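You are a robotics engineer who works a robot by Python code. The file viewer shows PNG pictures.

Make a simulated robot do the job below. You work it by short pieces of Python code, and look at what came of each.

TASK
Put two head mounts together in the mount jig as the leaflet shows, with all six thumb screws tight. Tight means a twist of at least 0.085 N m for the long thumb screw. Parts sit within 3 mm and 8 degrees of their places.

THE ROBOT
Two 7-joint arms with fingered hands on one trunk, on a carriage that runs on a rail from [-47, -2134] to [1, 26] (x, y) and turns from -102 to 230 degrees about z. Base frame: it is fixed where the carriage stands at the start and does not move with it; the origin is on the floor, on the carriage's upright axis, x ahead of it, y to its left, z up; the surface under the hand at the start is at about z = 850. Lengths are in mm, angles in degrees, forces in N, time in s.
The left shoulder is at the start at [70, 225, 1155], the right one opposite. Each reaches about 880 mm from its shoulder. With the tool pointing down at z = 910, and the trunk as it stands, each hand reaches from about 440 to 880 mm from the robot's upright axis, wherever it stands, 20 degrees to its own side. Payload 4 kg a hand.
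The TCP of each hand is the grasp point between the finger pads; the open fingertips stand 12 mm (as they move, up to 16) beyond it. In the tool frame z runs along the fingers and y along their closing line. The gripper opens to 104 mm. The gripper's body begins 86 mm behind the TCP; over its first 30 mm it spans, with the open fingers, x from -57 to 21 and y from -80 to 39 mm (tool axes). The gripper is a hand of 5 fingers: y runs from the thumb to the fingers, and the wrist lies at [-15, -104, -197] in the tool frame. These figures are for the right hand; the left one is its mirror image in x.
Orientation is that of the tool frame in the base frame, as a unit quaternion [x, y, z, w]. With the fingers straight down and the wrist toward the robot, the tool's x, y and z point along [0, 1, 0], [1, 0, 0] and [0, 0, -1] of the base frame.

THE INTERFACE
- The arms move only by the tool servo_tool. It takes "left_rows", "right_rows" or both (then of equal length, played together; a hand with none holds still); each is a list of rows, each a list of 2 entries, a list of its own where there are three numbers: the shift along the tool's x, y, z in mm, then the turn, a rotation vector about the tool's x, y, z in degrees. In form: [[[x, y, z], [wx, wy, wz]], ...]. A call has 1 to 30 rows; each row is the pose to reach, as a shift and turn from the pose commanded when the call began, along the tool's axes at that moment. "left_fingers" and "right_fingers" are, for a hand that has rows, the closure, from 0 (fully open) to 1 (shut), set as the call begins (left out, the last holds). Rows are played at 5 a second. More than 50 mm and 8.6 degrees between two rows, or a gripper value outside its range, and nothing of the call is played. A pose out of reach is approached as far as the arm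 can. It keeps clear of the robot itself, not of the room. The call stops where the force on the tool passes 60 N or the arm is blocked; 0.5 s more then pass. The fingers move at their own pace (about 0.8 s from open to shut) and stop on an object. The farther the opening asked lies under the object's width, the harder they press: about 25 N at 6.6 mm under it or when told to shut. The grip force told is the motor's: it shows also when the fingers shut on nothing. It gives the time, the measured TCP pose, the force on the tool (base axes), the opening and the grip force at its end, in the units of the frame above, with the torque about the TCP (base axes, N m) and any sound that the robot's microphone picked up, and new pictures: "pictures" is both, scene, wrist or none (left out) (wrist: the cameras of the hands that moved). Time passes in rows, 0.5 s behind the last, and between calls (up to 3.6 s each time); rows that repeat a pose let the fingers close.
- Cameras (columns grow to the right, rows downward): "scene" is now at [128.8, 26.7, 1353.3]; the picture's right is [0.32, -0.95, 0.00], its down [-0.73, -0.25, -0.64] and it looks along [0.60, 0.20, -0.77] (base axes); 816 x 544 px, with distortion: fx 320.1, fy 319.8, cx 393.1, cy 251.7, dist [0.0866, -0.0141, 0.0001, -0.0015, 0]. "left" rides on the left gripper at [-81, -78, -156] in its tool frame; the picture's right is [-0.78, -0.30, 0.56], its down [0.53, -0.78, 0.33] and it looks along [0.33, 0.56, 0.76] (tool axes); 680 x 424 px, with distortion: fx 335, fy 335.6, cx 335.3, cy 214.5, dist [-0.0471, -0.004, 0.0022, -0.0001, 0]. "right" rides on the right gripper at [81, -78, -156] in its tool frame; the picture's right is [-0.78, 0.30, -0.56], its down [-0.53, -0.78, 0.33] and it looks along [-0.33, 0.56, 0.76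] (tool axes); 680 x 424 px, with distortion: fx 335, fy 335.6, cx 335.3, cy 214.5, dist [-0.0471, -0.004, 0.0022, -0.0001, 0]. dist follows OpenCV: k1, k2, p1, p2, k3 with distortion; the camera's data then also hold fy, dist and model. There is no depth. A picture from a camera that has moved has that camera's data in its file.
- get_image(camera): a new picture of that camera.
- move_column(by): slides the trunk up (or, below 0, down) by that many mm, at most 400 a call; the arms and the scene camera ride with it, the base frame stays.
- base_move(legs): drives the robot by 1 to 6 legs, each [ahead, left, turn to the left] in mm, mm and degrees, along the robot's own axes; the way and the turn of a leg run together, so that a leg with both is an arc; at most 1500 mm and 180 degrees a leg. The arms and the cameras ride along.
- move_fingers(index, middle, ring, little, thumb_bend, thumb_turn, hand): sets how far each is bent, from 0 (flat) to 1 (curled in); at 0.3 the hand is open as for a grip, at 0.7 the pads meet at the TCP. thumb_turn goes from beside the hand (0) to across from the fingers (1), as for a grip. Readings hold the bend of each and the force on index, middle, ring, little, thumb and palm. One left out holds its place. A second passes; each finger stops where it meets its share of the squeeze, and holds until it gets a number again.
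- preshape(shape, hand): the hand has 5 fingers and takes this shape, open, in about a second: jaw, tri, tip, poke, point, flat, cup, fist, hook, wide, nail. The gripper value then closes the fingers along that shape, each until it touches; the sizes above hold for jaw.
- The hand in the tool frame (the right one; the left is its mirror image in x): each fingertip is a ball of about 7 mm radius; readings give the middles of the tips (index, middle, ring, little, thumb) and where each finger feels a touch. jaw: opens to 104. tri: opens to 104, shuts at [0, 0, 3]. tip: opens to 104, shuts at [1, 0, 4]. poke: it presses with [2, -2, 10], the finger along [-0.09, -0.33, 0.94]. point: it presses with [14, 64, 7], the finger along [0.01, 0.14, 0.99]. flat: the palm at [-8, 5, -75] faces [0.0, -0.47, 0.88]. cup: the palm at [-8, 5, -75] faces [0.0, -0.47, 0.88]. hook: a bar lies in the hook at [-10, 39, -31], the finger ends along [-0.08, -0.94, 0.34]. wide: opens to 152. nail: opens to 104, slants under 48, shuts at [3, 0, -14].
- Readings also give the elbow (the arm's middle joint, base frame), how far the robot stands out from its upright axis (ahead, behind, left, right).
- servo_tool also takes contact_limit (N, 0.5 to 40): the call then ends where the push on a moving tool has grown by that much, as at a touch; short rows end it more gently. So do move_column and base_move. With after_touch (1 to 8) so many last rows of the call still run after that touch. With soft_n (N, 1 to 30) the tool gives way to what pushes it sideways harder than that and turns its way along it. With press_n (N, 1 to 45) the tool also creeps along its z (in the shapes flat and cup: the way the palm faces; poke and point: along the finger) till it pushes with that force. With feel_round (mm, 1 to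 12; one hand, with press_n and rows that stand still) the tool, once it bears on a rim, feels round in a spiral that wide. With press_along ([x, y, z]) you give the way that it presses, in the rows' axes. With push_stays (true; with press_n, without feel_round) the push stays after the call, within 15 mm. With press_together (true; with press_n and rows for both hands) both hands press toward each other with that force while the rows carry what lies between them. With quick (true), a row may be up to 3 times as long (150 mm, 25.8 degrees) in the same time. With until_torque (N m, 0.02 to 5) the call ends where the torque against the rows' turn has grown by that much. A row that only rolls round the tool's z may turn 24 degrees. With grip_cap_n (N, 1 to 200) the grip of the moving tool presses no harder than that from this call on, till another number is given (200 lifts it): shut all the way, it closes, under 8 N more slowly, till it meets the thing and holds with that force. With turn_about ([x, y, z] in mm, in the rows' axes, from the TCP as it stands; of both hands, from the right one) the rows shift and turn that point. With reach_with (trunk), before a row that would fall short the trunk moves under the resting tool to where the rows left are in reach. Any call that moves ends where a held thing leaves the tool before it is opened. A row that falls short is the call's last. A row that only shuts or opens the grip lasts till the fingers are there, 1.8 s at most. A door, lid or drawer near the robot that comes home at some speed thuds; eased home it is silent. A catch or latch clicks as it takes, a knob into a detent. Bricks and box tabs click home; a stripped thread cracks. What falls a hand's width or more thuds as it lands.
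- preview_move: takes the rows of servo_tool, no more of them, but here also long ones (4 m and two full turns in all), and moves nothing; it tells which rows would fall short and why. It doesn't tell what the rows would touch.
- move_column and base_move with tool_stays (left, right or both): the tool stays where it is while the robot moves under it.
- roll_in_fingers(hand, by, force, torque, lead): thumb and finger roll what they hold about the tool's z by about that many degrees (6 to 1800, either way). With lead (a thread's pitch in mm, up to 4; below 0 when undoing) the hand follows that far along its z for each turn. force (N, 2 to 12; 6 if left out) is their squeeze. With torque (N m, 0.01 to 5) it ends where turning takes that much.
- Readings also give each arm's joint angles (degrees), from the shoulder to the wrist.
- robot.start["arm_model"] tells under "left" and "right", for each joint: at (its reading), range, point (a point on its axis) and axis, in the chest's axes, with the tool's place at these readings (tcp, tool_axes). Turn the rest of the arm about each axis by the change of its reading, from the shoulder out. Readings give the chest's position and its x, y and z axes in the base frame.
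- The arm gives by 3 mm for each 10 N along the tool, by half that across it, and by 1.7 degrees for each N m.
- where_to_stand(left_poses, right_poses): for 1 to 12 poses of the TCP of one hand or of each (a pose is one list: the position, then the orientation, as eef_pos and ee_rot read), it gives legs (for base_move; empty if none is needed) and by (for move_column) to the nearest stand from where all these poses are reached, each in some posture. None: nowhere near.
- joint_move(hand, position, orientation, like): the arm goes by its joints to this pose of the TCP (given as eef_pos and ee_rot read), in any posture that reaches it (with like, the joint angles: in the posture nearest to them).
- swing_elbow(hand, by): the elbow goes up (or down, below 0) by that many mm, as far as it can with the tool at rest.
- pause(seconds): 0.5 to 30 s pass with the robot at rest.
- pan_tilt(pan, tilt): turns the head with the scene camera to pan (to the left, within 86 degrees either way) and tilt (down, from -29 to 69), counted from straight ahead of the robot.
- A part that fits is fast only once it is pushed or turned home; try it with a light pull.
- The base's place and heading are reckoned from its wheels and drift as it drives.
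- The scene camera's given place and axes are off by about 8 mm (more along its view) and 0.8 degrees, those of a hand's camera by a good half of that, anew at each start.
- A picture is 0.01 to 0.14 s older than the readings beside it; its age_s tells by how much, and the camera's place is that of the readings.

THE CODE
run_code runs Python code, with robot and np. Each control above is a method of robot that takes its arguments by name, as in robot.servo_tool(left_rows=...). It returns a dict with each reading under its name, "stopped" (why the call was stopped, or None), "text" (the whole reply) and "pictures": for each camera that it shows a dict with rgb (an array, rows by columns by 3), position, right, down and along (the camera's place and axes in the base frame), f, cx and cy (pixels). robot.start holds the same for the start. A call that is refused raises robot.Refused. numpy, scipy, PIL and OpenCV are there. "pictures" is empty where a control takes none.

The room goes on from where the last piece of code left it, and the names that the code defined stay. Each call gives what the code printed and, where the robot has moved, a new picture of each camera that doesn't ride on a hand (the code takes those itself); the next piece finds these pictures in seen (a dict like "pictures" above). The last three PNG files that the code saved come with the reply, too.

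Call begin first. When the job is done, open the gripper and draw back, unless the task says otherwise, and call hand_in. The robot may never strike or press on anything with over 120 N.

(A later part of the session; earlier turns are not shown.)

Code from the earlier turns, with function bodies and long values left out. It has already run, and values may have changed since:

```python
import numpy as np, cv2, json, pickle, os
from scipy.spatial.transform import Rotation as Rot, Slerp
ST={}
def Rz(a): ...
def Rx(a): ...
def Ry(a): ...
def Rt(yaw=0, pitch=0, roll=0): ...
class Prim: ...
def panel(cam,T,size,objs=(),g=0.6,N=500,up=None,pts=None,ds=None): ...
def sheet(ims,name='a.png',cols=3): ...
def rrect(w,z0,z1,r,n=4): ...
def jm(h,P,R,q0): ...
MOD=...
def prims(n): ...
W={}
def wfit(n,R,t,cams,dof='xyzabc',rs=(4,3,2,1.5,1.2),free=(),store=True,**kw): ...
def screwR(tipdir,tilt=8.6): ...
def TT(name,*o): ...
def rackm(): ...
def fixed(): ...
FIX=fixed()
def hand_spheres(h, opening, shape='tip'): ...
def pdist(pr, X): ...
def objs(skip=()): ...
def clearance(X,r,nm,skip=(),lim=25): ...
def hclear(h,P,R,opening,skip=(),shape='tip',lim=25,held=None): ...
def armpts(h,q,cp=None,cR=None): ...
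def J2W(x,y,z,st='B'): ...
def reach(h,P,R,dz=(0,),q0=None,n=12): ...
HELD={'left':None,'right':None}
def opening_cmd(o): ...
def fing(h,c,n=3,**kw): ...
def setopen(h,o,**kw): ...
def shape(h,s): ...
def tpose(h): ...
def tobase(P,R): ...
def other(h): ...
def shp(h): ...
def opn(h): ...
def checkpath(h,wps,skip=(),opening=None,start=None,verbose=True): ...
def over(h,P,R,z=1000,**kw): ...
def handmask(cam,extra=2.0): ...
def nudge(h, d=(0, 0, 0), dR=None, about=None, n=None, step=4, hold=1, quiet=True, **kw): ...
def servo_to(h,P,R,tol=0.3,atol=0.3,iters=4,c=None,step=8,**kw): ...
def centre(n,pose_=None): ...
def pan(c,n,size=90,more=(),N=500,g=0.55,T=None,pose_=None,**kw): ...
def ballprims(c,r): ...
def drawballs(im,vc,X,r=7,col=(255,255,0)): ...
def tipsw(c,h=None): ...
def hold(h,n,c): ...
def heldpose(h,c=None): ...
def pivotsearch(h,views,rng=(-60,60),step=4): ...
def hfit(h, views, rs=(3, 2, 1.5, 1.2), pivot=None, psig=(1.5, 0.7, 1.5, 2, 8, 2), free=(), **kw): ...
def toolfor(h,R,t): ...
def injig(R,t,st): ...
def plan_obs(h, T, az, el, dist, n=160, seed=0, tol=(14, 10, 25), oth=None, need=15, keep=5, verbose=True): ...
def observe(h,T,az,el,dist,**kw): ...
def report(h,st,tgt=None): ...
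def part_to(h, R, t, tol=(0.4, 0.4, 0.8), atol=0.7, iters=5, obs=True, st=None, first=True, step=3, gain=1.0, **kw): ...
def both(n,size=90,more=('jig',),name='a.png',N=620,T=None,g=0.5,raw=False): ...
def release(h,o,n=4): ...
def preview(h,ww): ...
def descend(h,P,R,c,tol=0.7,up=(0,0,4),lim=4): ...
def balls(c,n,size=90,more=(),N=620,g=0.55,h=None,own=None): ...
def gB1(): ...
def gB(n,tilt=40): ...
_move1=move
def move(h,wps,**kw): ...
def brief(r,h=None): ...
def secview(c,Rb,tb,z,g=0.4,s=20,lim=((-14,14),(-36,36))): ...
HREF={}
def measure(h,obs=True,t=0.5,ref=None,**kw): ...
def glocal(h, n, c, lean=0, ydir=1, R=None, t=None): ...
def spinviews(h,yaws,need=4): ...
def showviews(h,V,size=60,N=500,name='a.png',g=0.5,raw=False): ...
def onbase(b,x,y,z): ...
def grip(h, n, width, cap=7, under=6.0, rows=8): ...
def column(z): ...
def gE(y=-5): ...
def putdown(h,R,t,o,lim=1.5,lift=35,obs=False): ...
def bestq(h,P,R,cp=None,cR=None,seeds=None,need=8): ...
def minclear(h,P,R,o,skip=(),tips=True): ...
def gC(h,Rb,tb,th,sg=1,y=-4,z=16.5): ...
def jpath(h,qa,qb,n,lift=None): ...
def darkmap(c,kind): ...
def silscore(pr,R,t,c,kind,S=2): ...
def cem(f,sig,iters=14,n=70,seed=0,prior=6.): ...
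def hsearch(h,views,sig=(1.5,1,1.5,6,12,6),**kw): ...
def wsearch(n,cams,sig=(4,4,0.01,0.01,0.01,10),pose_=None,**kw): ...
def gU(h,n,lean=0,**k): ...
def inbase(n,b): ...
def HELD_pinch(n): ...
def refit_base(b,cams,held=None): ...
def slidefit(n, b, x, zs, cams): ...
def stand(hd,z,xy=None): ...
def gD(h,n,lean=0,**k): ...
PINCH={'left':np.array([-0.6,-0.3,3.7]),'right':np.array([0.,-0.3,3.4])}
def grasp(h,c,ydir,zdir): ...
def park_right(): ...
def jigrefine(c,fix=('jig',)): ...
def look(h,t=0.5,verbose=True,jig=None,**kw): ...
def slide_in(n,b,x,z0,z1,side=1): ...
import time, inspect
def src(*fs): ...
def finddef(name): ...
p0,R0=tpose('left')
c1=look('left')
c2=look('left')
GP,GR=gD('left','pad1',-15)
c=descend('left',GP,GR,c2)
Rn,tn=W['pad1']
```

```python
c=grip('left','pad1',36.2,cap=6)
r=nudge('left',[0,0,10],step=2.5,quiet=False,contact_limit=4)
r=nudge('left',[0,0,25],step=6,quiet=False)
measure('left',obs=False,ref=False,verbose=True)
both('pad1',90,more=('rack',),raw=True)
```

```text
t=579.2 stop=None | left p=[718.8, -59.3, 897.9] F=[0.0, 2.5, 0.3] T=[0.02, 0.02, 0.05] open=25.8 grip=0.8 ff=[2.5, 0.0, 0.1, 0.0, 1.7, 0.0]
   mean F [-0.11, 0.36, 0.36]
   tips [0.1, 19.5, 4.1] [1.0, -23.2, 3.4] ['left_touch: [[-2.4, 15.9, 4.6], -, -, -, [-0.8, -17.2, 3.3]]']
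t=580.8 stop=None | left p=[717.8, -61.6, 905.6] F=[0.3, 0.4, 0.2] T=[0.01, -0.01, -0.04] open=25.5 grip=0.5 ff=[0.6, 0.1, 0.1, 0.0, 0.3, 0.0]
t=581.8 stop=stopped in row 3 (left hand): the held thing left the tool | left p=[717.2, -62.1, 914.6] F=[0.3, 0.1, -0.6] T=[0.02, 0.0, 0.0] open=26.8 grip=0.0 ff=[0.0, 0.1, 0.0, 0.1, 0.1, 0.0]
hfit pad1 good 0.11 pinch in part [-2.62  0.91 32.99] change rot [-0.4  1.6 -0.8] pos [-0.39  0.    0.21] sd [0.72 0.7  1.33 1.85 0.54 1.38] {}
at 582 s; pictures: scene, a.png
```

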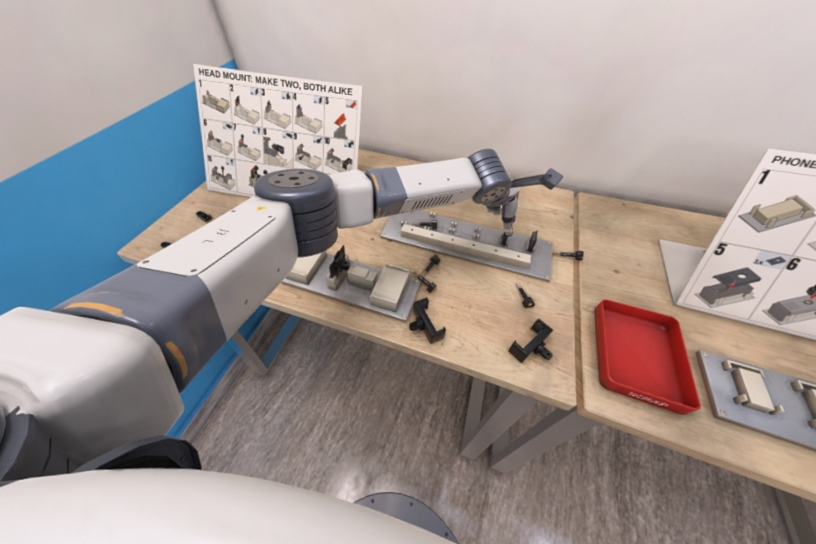

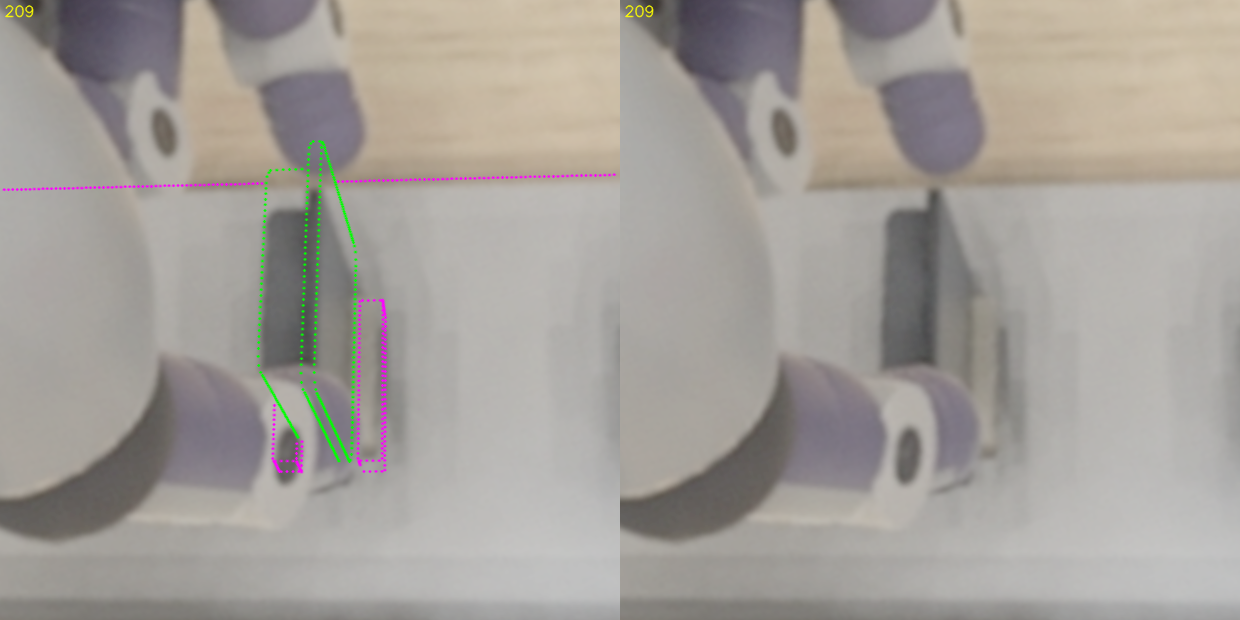

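```python
HELD['left']=None
setopen('left',40)
nudge('left',[0,0,20],step=7)
c1=look('left')
W['pad1']=(Rot.from_euler('xyz',[-0.9,-4.2,-92.1],degrees=True).as_matrix(),np.array([715.96,-65.09,862.76]))
wfit('pad1',*W['pad1'],[c1],psig=[2,2,0.3,1,3,2])
def gF(h,n,lean=0,s=1,z=33,R=None,t=None,tilt=0):
    # pinch across the pad's faces; s=1: index on the flat face
    Rb,tb=W[n] if R is None else (R,t); a=np.radians(lean)
    P,Rr=grasp(h,tb+Rb@np.array([-4,0,z],float),Rb[:,0]*s,Rb@[0,np.sin(a),-np.cos(a)])
    return P,Rr
for s in (1,-1):
  for lean in (0,15,30):
    print('s',s,'lean',lean)
    for n in ('pad1','pad2'):
        P,R=gF('left',n,lean,s); print('  ',n,bestq('left',P,R)[:1],minclear('left',P,R,22,skip=(n,)))
    for b in ('base1','base2'):
        R_,t_=onbase(b,-2.65,0,31); P,R=gF('left','pad1',lean,s,R=R_,t=t_); print('  ',b,bestq('left',P,R)[:1],hclear('left',P,R,14,skip=('pad1',))[:2])
sheet([pan(c1,'pad1',110,more=('rack','pad2'),N=620)],'a.png',1)
```

```text
loc 210 left n 653 d [ 0.41 -0.3  -0.39 -0.09 -0.07  0.09] sd 0.09 tcp [716.7  -61.43 935.67]
pad1 fit n=191 good=0.28 rms=0.17 t=[715.84 -65.16 862.77] eul=[ -2.   -4.6 -92.5] sd=[0.76 0.25 0.3  0.41 1.54 0.86]
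s 1 lean 0
   pad1 [] (22.4, 'thumb', 'rack')
   pad2 [] (21.8, 'thumb', 'pad1')
   base1 [(30, [90, 69, -107, 67, 134, -80, -103])] [(1.8, 'index', 'base1'), (7.9, 'index', 'buckle1')]
   base2 [(47, [69, 64, -78, 96, -67, 68, 112])] [(1.8, 'index', 'base2'), (8.0, 'index', 'buckle2')]
s 1 lean 15
   pad1 [(5, [74, -11, -62, 7, 100, -60, -95])] (22.4, 'thumb', 'rack')
   pad2 [(5, [74, -17, -65, 7, 98, -53, -88])] (21.4, 'thumb', 'pad1')
   base1 [(40, [57, 78, -66, 79, 124, -72, -106])] [(1.8, 'index', 'base1'), (7.9, 'index', 'buckle1')]
   base2 [(37, [68, 72, -80, 107, 107, -52, -72])] [(1.8, 'index', 'base2'), (8.1, 'index', 'buckle2')]
s 1 lean 30
   pad1 [(31, [67, 8, -75, 48, 94, -40, -76])] (22.0, 'index', 'pad2')
   pad2 [(24, [70, 1, -83, 46, 86, -33, -64])] (20.6, 'thumb', 'pad1')
   base1 [(47, [1, 73, -1, 88, -66, 68, 68])] [(1.9, 'index', 'base1'), (8.0, 'index', 'buckle1')]
   base2 [(28, [75, 79, -93, 116, 102, -33, -77])] [(1.9, 'index', 'base2'), (8.1, 'index', 'buckle2')]
s -1 lean 0
   pad1 [] (22.5, 'index', 'rack')
   pad2 [] (20.5, 'index', 'pad1')
   base1 [(15, [82, 68, -96, 103, 53, -100, 125])] [(1.6, 'thumb', 'base1'), (7.8, 'thumb', 'buckle1')]
   base2 [(5, [88, 43, -105, 109, 67, -110, 155])] [(1.6, 'thumb', 'base2'), (7.8, 'thumb', 'buckle2')]
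s -1 lean 15
   pad1 [] (22.5, 'index', 'rack')
   pad2 [] (20.5, 'index', 'pad1')
   base1 [(22, [69, 75, -86, 113, 41, -93, 135])] [(1.6, 'thumb', 'base1'), (7.4, 'thumb', 'buckle1')]
   base2 [(8, [15, -15, -1, 119, -56, -107, 66])] [(1.6, 'thumb', 'base2'), (7.3, 'thumb', 'buckle2')]
s -1 lean 30
   pad1 [] (22.5, 'index', 'rack')
   pad2 [] (20.0, 'index2', 'pad1')
   base1 [(24, [38, 79, -58, 120, 26, -86, 145])] [(1.5, 'thumb', 'base1'), (7.3, 'thumb', 'buckle1')]
   base2 [(8, [8, 3, -13, 126, -41, -107, 91])] [(1.5, 'thumb', 'base2'), (7.1, 'thumb', 'buckle2')]
at 585 s; pictures: scene, a.png
```

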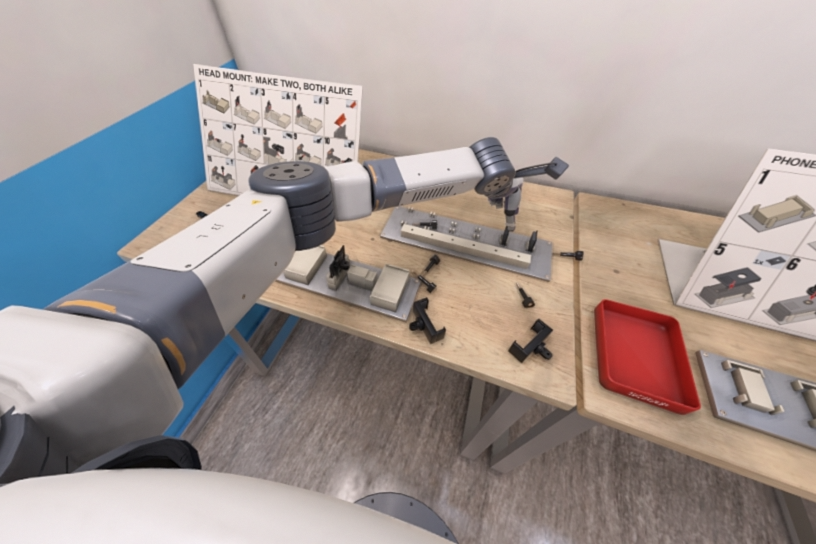

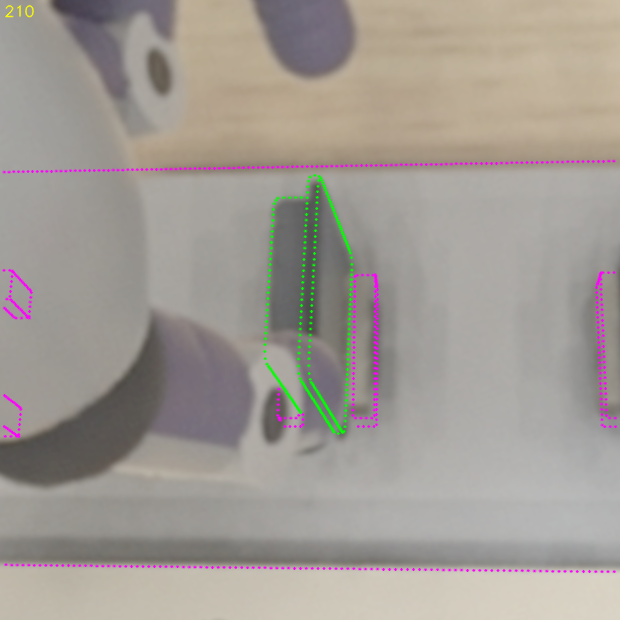

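```python
setopen('left',22)
GP,GR=gF('left','pad1',30,1)
p0,R0=tpose('left')
Rm=Rot.from_rotvec(Rot.from_matrix(GR@R0.T).as_rotvec()*0.5).as_matrix()@R0
move('left',[(p0+[-30,25,25],R0),(p0+[-30,25,25],Rm),(GP+[-10,10,55],GR),(GP+[0,0,45],GR)])
c3=look('left')
move('left',[(GP+[0,0,22],GR)],step=8)
c4=look('left')
wfit('pad1',*W['pad1'],[c1,c3,c4],psig=[2,2,0.5,1,3,2])
sheet([pan(c3,'pad1',110,more=('rack','pad2'),N=620),balls(c4,'pad1',110,more=('rack','pad2'))],'a.png',2)
```

```text
path: near [] margin 32 q [67, 9, -68, 53, 85, -46, -70] 
loc 211 left n 561 d [ 0.46  1.15 -0.74 -0.03 -0.07 -0.01] sd 0.08 tcp [716.83 -57.98 944.61]
  path: near [] margin 32 q [70, 9, -79, 51, 96, -39, -73] 
loc 212 left n 392 d [-1.01  1.13 -0.51 -0.    0.   -0.03] sd 0.1 tcp [717.61 -57.46 919.92]
pad1 fit n=635 good=0.30 rms=0.22 t=[717.88 -65.55 862.56] eul=[  1.2  -3.5 -88.6] sd=[0.35 0.15 0.24 0.29 0.67 0.34]
at 594 s; pictures: scene, a.png
```

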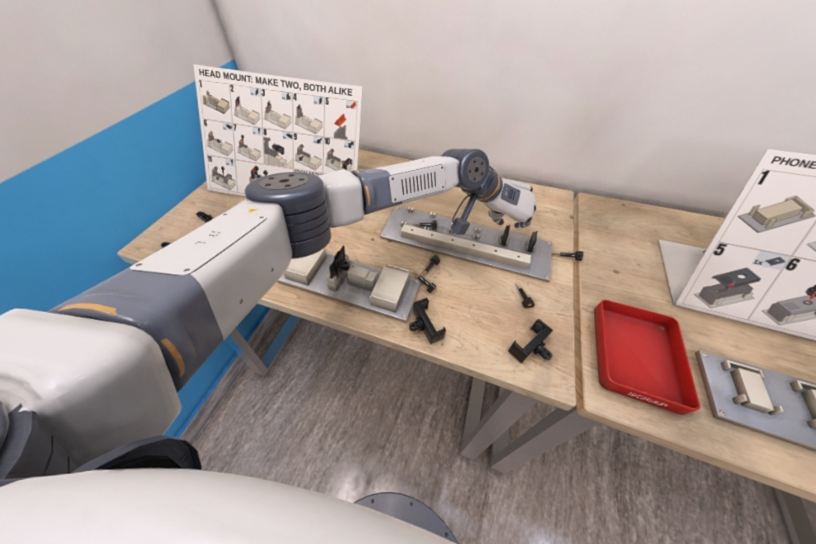

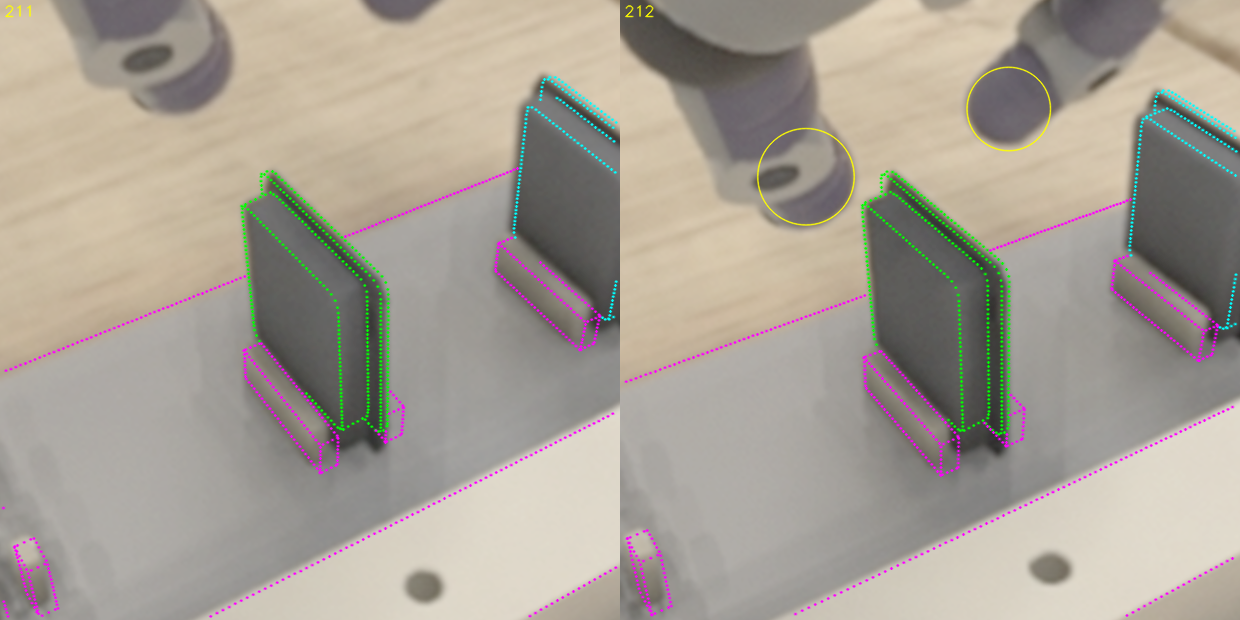

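```python
print([(p.tag,p.V.min(0).round(1).tolist(),p.V.max(0).round(1).tolist()) for p in prims('rack')][:3], W.get('rack',FIX.get('rack') if isinstance(FIX,dict) else None))
sheet([panel(c4,centre('pad1')+[0,0,-3],62,g=0.45,N=640),panel(c3,centre('pad2')+[0,0,-3],62,g=0.45,N=640)],'a.png',2)
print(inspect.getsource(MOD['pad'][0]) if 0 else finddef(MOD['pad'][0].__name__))
```

```text
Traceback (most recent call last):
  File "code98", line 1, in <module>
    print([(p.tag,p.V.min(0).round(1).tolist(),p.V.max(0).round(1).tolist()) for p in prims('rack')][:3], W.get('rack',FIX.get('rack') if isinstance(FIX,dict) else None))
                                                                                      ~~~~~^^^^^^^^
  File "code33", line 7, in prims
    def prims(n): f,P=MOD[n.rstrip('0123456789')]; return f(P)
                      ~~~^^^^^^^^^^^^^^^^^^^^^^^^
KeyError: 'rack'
at 594 s; pictures: none, as the robot has not moved
```

```python
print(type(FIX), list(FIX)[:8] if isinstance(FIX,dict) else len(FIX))
pr,Rk,tk=FIX['rack']
for p in pr[:6]: print(p.tag,p.V.min(0).round(1),p.V.max(0).round(1))
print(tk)
sheet([panel(c4,centre('pad1')+[0,0,-3],62,g=0.45,N=640),panel(c3,centre('pad2')+[0,0,-3],62,g=0.45,N=640)],'a.png',2)
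print(finddef(MOD['pad'][0].__name__))
```

```text
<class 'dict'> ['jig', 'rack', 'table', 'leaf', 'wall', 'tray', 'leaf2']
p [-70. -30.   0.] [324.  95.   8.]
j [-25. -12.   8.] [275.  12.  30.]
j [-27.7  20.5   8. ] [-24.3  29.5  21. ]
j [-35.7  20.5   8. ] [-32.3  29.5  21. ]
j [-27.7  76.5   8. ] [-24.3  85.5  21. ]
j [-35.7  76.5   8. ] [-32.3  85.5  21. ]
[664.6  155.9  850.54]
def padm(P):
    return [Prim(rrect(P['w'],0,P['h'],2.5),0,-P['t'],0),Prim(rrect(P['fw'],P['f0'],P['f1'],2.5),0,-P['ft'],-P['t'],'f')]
at 594 s; pictures: a.png
```

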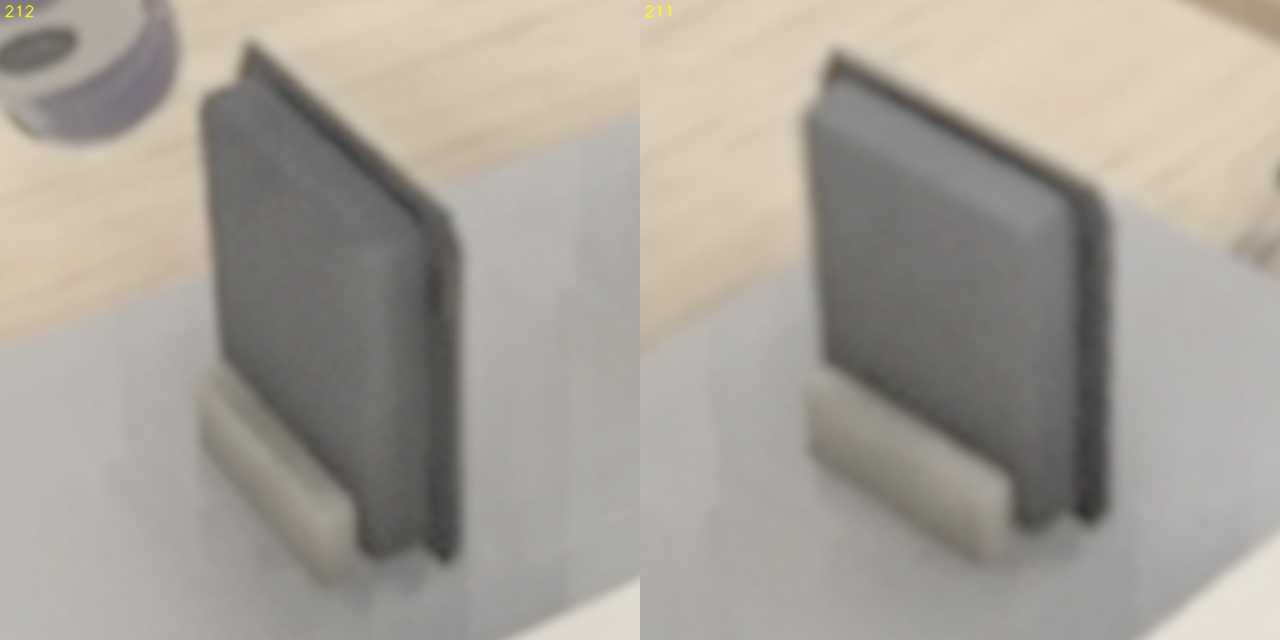

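```python
def padm(P):
    return [Prim(rrect(P['w'],0,P['h'],1.0),0,-P['t'],0),Prim(rrect(P['fw'],P['f0'],P['f1'],2.0),0,-P['ft'],-P['t'],'f')]
PP=dict(MOD['pad'][1]); PP.update(h=42.5,f0=2,f1=40.5); MOD['pad']=(padm,PP)
for n in ('pad1','pad2'):
    R,t=W[n]; W[n]=(Rz(-90)@Ry(-3),np.array([t[0],t[1],858.6]))
occ=[FIX['rack']]
wfit('pad1',*W['pad1'],[c1,c3,c4],psig=[2,2,0.05,0.2,3,2],free=('w','h','t','fw','f0','f1','ft'),rs=(2.5,2,1.5,1.2),silonly=False,dark=None,thr=2.5,occ=occ)
print({k:round(float(v),2) for k,v in PP.items()})
wfit('pad2',*W['pad2'],[c1,c3,c4],psig=[2,2,0.05,0.2,3,2],rs=(2.5,2,1.5,1.2),occ=occ)
sheet([pan(c1,'pad1',70,more=('rack',),N=500),pan(c4,'pad1',70,more=('rack',),N=500),pan(c3,'pad2',70,more=('rack',),N=500)],'a.png',3)
```

```text
pad1 fit n=691 good=0.45 rms=0.15 t=[716.15 -65.46 858.6 ] eul=[  0.  -3. -91.] sd=[0.31 0.14 0.05 0.15 0.44 0.33]
   w=18.22(0.23) h=42.88(0.19) t=2.70(0.16) fw=15.25(0.21) f0=1.47(0.58) f1=41.81(0.22) ft=8.93(0.16)
{'w': 18.22, 'h': 42.88, 't': 2.7, 'fw': 15.25, 'f0': 1.47, 'f1': 41.81, 'ft': 8.93}
pad2 fit n=670 good=0.36 rms=0.16 t=[ 714.25 -125.31  858.62] eul=[  0.2  -3.  -90.8] sd=[0.2  0.14 0.05 0.17 0.4  0.29]
at 594 s; pictures: a.png
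```

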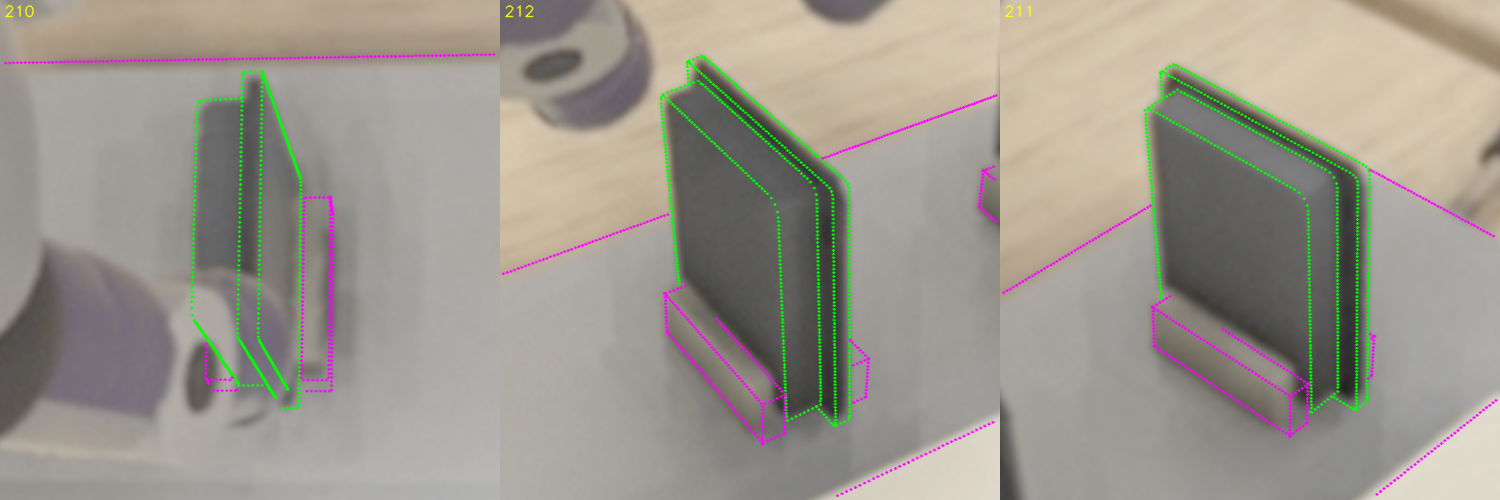

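```python
PP.update(w=18.1,h=42.6,t=2.3,fw=15.1,f0=1.5,f1=41.4,ft=8.6)
wfit('pad1',*W['pad1'],[c1,c3,c4],psig=[2,2,0.05,0.2,3,2],rs=(2,1.5,1.2),occ=occ)
wfit('pad2',*W['pad2'],[c1,c3,c4],psig=[2,2,0.05,0.2,3,2],rs=(2,1.5,1.2),occ=occ)
def gF(h,n,lean=30,s=1,z=36,R=None,t=None):
    Rb,tb=W[n] if R is None else (R,t); a=np.radians(lean)
    return grasp(h,tb+Rb@np.array([-4.3,0,z],float),Rb[:,0]*s,Rb@[0,np.sin(a),-np.cos(a)])
GP,GR=gF('left','pad1')
c=descend('left',GP,GR,c4)
Rn,tn=W['pad1']; print('tips in pad',[(Rn.T@(x-tn)).round(1) for x in tipsw(c)])
c=grip('left','pad1',8.6,cap=6)
r=nudge('left',[0,0,12],step=2.5,quiet=False,contact_limit=4)
measure('left',obs=False,ref=False,verbose=True)
both('pad1',90,more=('rack',),raw=True)
```

```text
pad1 fit n=671 good=0.30 rms=0.17 t=[717.02 -65.59 858.61] eul=[  0.6  -3.  -89.9] sd=[0.27 0.11 0.05 0.16 0.49 0.27]
pad2 fit n=682 good=0.32 rms=0.20 t=[ 714.23 -125.11  858.63] eul=[ -0.2  -2.9 -90. ] sd=[0.2  0.13 0.05 0.17 0.43 0.3 ]
   servo 213 n 280 err [ 0.86  0.26 -4.9 ] 0.42
   servo 214 n 262 err [-0.4  -1.57 -0.07] 0.23
   servo 215 n 258 err [ 0.44 -0.1   1.01] 0.34
   servo 216 n 271 err [-0.02  0.75 -0.11] 0.23
   servo end 217 [ 0.18  0.89 -0.05] 0.48
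tips in pad [array([14.9, -1. , 35.4]), array([-22. ,  -0.4,  36.7])]
t=602.9 stop=None | left p=[716.4, -61.4, 897.7] F=[0.0, 1.1, -0.5] T=[-0.01, -0.01, 0.03] open=6.4 grip=5.6 ff=[4.8, 0.0, 0.0, 0.0, 4.7, 0.0]
   mean F [-0.18, 0.16, 0.09]
   tips [-0.7, 10.5, 3.7] [0.4, -9.8, 2.5] ['left_touch: [[-1.1, 4.7, 3.5], -, -, -, [-0.8, -3.6, 3.0]]']
t=604.4 stop=None | left p=[715.2, -60.4, 909.0] F=[1.1, 0.3, -0.3] T=[0.0, 0.01, -0.05] open=6.4 grip=6.1 ff=[4.9, 0.0, 0.0, 0.1, 4.7, 0.0]
hfit pad1 good 0.21 pinch in part [-3.91  2.24 36.66] change rot [ 1.4  3.5 -0. ] pos [-1.87  0.8  -0.83] sd [0.55 0.48 1.2  0.71 1.51 0.89] {}
at 605 s; pictures: scene, a.png
```

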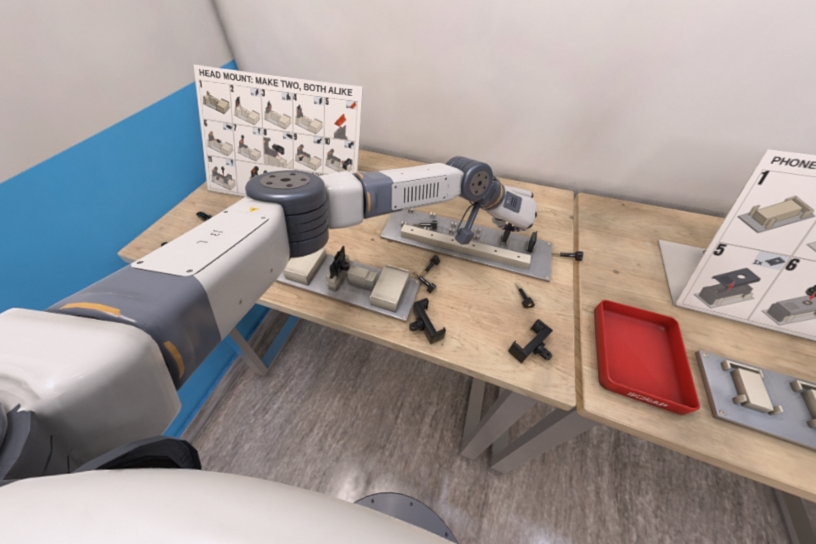

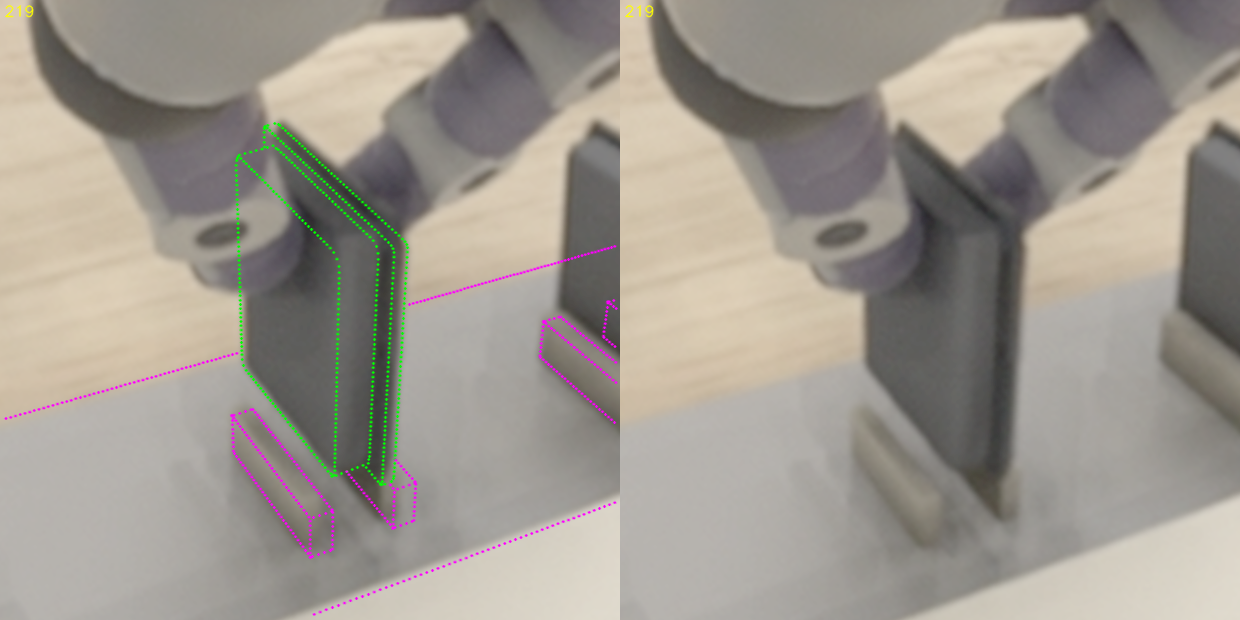

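```python
nudge('left',[0,0,30],step=8)
measure('left',obs=False,ref=False,verbose=True)
PF,PR=toolfor('left',*onbase('base1',-2.5,0,30))
PH,RH=toolfor('left',*onbase('base1',-8,0,68))
p0,R0=tpose('left')
move('left',[(p0+[-40,30,50],R0),(np.array([590,200,1030]),RH),(PH+[0,0,25],RH),(PH,RH)],step=30)
print(ST['left_joint angles'])
move('right',[(np.array([500,-100,1080.]),Rt(20,20)),(np.array([500,100,1040.]),Rt(40,25))])
co=observe('right',J2W(-4,0,85,'A'),60,18,250,tol=(22,12,35),oth=[(PF,PR)],n=500)
measure('left',verbose=True)
refit_base('base1',[measure.c,measure.co],'pad1'); inbase('pad1','base1')
both('pad1',130,more=('base1','buckle1','jig'),T=J2W(-4,0,100,'A'))
```

```text
hfit pad1 good 0.26 pinch in part [-4.13  2.59 35.31] change rot [ 1.1 -1.7  1.5] pos [ 0.32  0.29 -1.34] sd [0.43 0.45 0.9  0.58 1.23 0.57] {}
  path: near [] margin 36 q [9, 75, -6, 85, 118, -73, -109] 
[66.3, 87.2, -77.5, 86.0, 136.0, -61.6, -117.9]
  path: near [] margin 7 q [63, 23, -76, 119, 20, -65, 56] 
  obs 1.59 [526. 333. 972.] [54, -14, -83, 75, -9, -47, 53] 9 ((53, 22, 256), array([164., 116.]), 76) of 41
  obs 1.65 [515. 302. 967.] [43, -9, -81, 82, -32, -50, 67] 14 ((52, 16, 273), array([111., 115.]), 107) of 41
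  path: near [] margin 9 q [55, -14, -83, 75, -9, -47, 53] 
loc 221 right n 328 d [ 1.01  0.26  0.16 -0.    0.08  0.07] sd 0.2 tcp [525.26 334.88 974.55]
hfit pad1 good 0.21 pinch in part [-5.01  1.18 36.13] change rot [ 1.6 -2.   0.6] pos [0.79 0.8  1.47] sd [0.16 0.18 0.17 0.4  0.51 0.47] {}
base1 fit n=1145 good=0.20 rms=0.18 t=[495.81 469.86 886.19] eul=[ -0.4   1.4 -91.4] sd=[0.16 0.13 0.07 0.24 0.26 0.16]
   pad1 in base1: [-7.17 -1.6  68.9 ] [-1.7  1.5  0.7] pinch [-5.01  1.18 36.13]
at 621 s; pictures: scene, a.png
```

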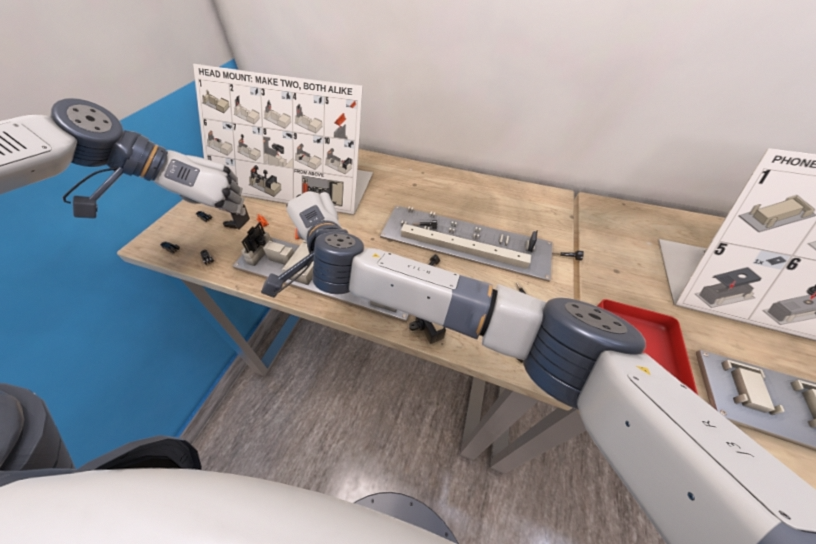

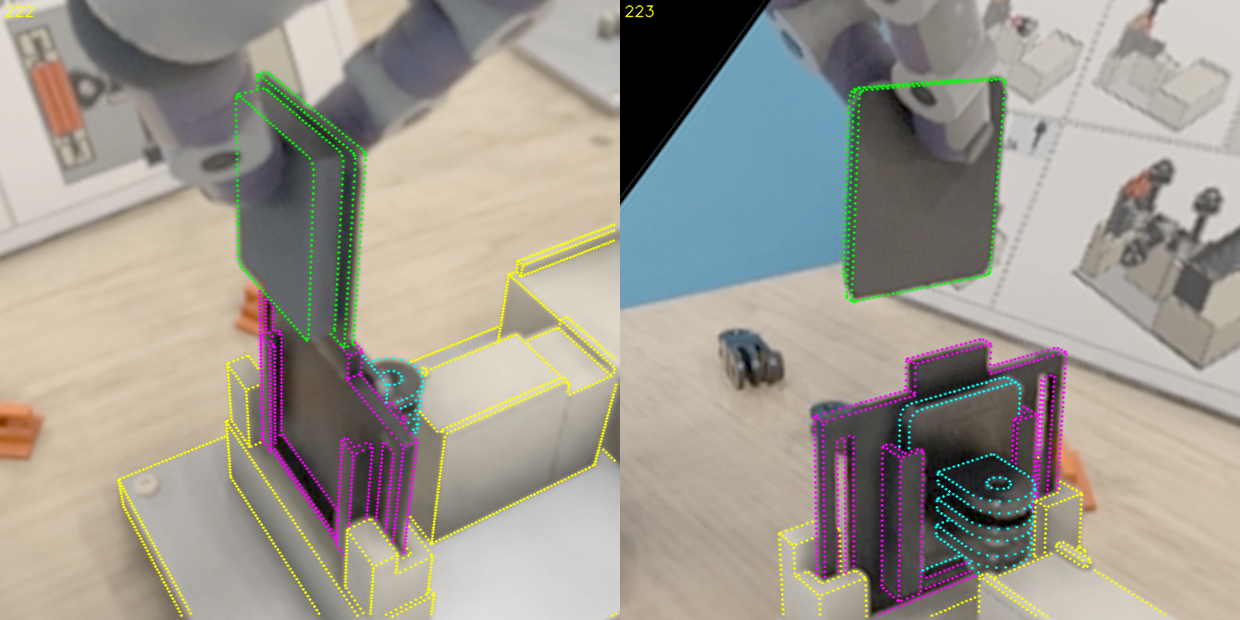

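```python
ok=slide_in('pad1','base1',-2.1,42.5,31.5,side=-1); print(ok)
both('pad1',100,more=('base1','buckle1'),T=J2W(-4,0,80,'A'),raw=True,N=520)
```

```text
base1 fit n=1146 good=0.20 rms=0.18 t=[495.9  469.95 886.19] eul=[ -0.2   1.5 -91.5] sd=[0.16 0.12 0.07 0.23 0.26 0.16]
(array([ 0.37,  0.37, 35.64]), array([-0.24,  1.54, -0.27]))
   part err (jig axes) [  1.89   1.52 -23.86] 2.73
hfit pad1 good 0.19 pinch in part [-5.63  1.04 37.27] change rot [-1.6 -0.6  1.3] pos [-0.54  0.4   0.99] sd [0.21 0.16 0.17 0.44 0.52 0.57] {}
   part err (jig axes) [-0.68  0.56  1.48] 2.72
   part err (jig axes) [ 0.54 -0.41 -1.23] 0.71
   pad1 in base1: [-5.37  0.4  46.21] [ 0.6  0.4 -0. ] pinch [-5.63  1.12 36.82]
   part err (jig axes) [ 3.17 -0.43 -3.8 ] 0.71
hfit pad1 good 0.17 pinch in part [-5.71  1.2  35.46] change rot [1.  1.  0.8] pos [ 0.59  0.22 -1.21] sd [0.21 0.2  0.19 0.48 0.57 0.63] {}
   part err (jig axes) [ 0.76 -0.37 -1.12] 1.51
   part err (jig axes) [ 0.33 -0.37 -0.81] 1.48
   part err (jig axes) [-0.23  0.13  0.8 ] 1.54
   part err (jig axes) [ 1.09 -0.79 -0.37] 1.84
   pad1 in base1: [-3.2   0.78 42.84] [ 1.6 -0.6 -0.7] pinch [-5.61  1.4  34.68]
False
at 631 s; pictures: scene, a.png
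```

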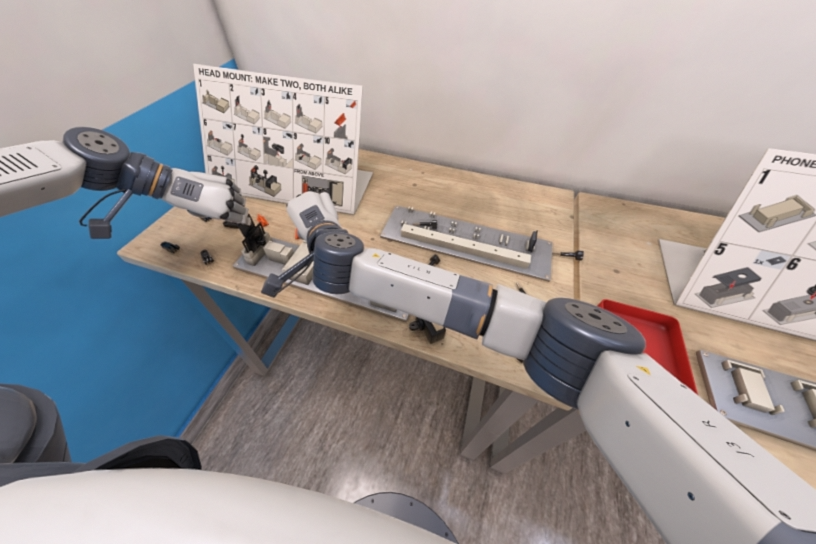

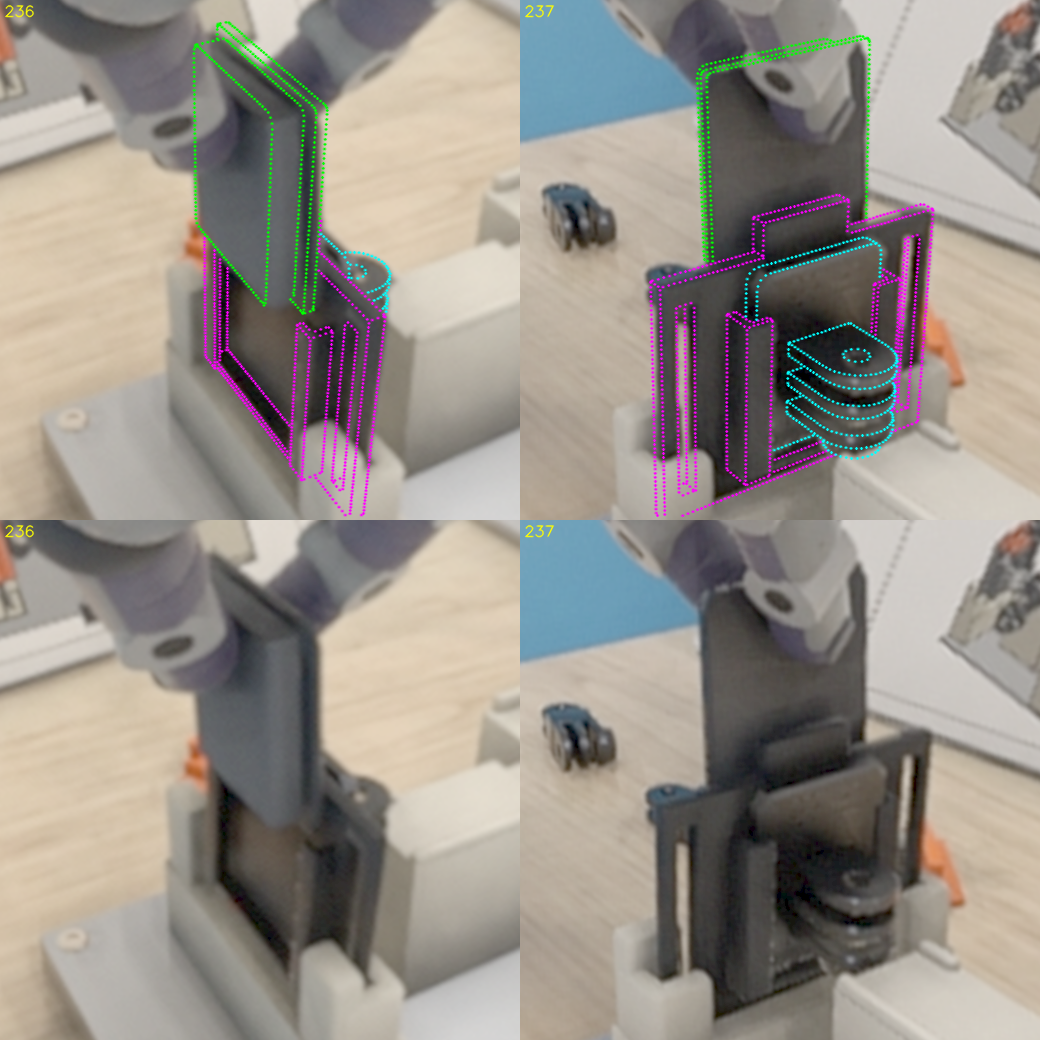

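```python
Rb,tb=W['base1']
r=nudge('left',Rb@[1.0,-0.4,0],step=0.6,contact_limit=2,quiet=False,hold=3)
r=nudge('left',Rb@[0,0,-6],step=1.0,contact_limit=2,quiet=False,hold=3)
def hm(h,occn=(),obs=True,**kw):
    # measure the held part, with the named parts hiding it
    kw.setdefault('psig',(0.6,0.2,0.6,1.5,4,1.5))
    if h in HREF and HREF[h][0]==HELD[h][0]: HELD[h]=HREF[h]
    ref=HREF.get(h)
    measure(h,obs,ref=False,**kw)
    if ref is not None: HREF[h]=ref
measure('left'); inbase('pad1','base1')
both('pad1',80,more=('base1','buckle1'),T=J2W(-4,0,80,'A'),raw=True,N=520)
print(finddef('fit'))
```

```text
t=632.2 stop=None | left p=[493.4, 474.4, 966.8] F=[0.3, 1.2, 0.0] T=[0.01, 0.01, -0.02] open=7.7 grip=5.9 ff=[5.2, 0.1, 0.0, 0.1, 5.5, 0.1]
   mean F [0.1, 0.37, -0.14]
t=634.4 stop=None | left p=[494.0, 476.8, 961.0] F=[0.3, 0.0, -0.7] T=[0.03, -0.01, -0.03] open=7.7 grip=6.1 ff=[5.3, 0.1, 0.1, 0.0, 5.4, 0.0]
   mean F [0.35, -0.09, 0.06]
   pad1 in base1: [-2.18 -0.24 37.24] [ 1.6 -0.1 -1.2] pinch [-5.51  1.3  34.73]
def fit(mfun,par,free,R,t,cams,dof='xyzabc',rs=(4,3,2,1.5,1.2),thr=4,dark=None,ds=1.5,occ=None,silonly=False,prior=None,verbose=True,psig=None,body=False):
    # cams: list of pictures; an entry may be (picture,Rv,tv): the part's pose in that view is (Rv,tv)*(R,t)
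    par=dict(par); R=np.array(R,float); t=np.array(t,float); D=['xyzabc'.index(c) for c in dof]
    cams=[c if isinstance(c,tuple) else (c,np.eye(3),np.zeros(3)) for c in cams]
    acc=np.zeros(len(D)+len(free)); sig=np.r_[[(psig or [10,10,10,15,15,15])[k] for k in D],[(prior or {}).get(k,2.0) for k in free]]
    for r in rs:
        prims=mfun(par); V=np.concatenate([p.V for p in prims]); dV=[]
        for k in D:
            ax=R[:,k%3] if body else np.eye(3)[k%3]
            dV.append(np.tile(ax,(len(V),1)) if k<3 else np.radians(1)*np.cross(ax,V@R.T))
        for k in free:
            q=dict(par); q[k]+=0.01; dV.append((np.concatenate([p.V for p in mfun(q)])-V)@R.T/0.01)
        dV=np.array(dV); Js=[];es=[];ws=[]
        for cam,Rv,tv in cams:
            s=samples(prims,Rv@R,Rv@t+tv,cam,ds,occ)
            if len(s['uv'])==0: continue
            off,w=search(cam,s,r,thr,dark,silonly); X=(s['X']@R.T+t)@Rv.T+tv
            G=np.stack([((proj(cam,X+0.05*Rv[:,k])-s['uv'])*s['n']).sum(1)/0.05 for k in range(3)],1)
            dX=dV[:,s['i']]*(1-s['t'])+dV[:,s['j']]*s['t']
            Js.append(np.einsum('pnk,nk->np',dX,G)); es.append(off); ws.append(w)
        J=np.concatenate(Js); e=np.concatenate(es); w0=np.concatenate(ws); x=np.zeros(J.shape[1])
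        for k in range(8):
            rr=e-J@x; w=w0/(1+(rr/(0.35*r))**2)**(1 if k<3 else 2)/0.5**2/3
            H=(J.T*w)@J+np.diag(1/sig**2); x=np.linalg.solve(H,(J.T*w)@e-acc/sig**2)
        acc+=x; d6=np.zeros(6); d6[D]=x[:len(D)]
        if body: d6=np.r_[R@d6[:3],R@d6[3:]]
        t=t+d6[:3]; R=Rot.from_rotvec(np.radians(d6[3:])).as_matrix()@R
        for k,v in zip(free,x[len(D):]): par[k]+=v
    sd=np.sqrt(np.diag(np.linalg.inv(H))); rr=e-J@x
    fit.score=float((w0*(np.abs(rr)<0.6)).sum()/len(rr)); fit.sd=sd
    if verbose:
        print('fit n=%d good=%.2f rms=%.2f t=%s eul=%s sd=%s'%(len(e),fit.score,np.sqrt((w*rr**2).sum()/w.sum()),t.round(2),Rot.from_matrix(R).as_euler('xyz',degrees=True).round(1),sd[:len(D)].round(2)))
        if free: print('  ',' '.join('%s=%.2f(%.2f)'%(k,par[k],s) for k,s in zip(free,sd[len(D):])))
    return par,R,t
at 635 s; pictures: scene, a.png
```

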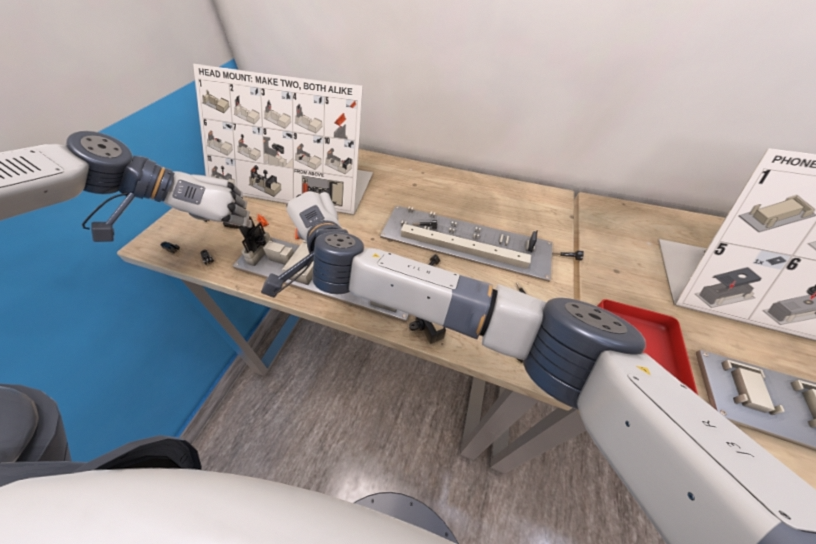

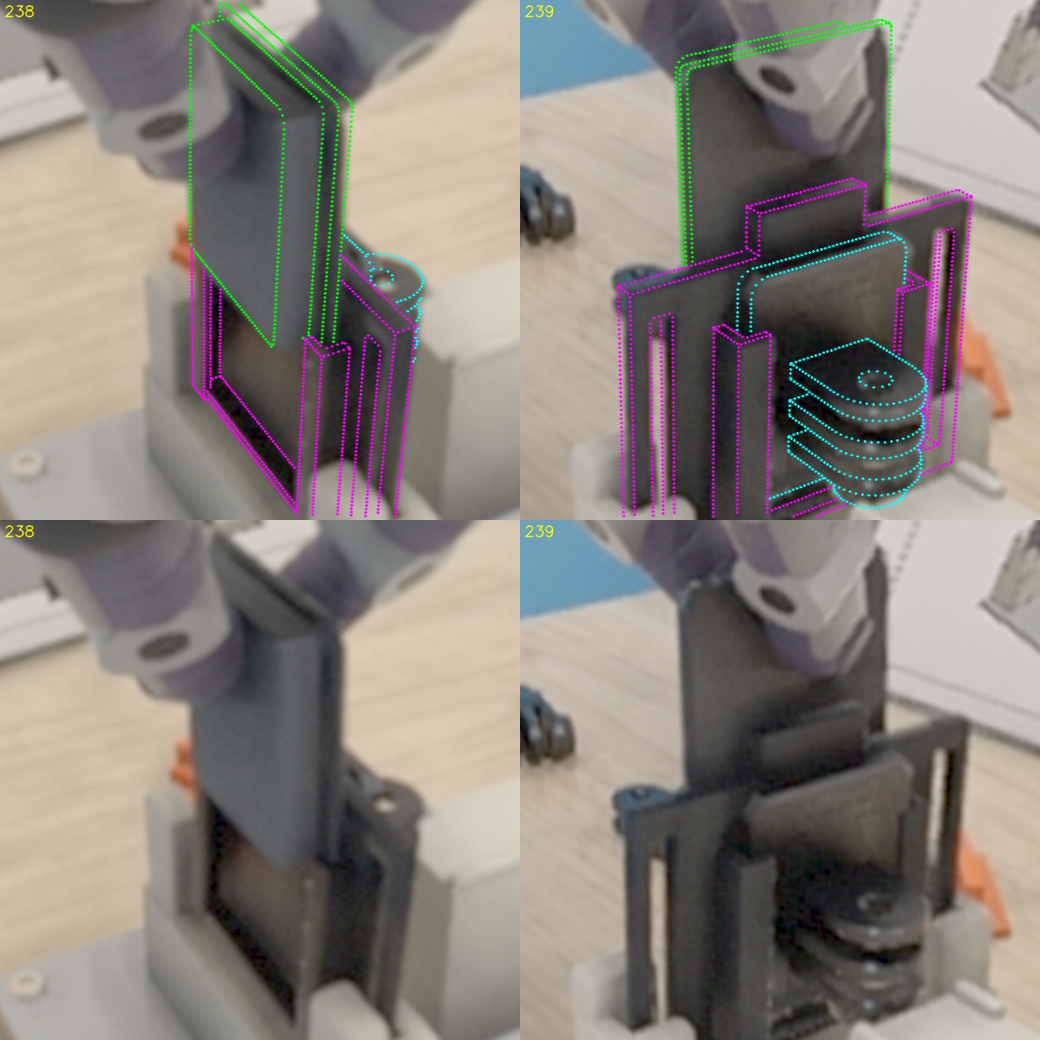

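```python
r=nudge('left',Rb@[0,0,-6],step=1.0,contact_limit=2,quiet=False,hold=3)
measure('left'); inbase('pad1','base1')
both('pad1',80,more=('base1','buckle1'),T=J2W(-4,0,80,'A'),raw=True,N=520)
```

```text
t=637.1 stop=None | left p=[493.7, 477.1, 954.8] F=[-0.7, -0.1, 0.6] T=[-0.01, 0.01, 0.02] open=7.8 grip=6.3 ff=[5.3, 0.0, 0.0, 0.1, 5.4, 0.0]
   mean F [-0.04, -0.13, -0.48]
   pad1 in base1: [-2.46 -0.42 31.62] [ 0.9 -0.3 -1.7] pinch [-5.4   1.18 34.49]
at 638 s; pictures: scene, a.png
```

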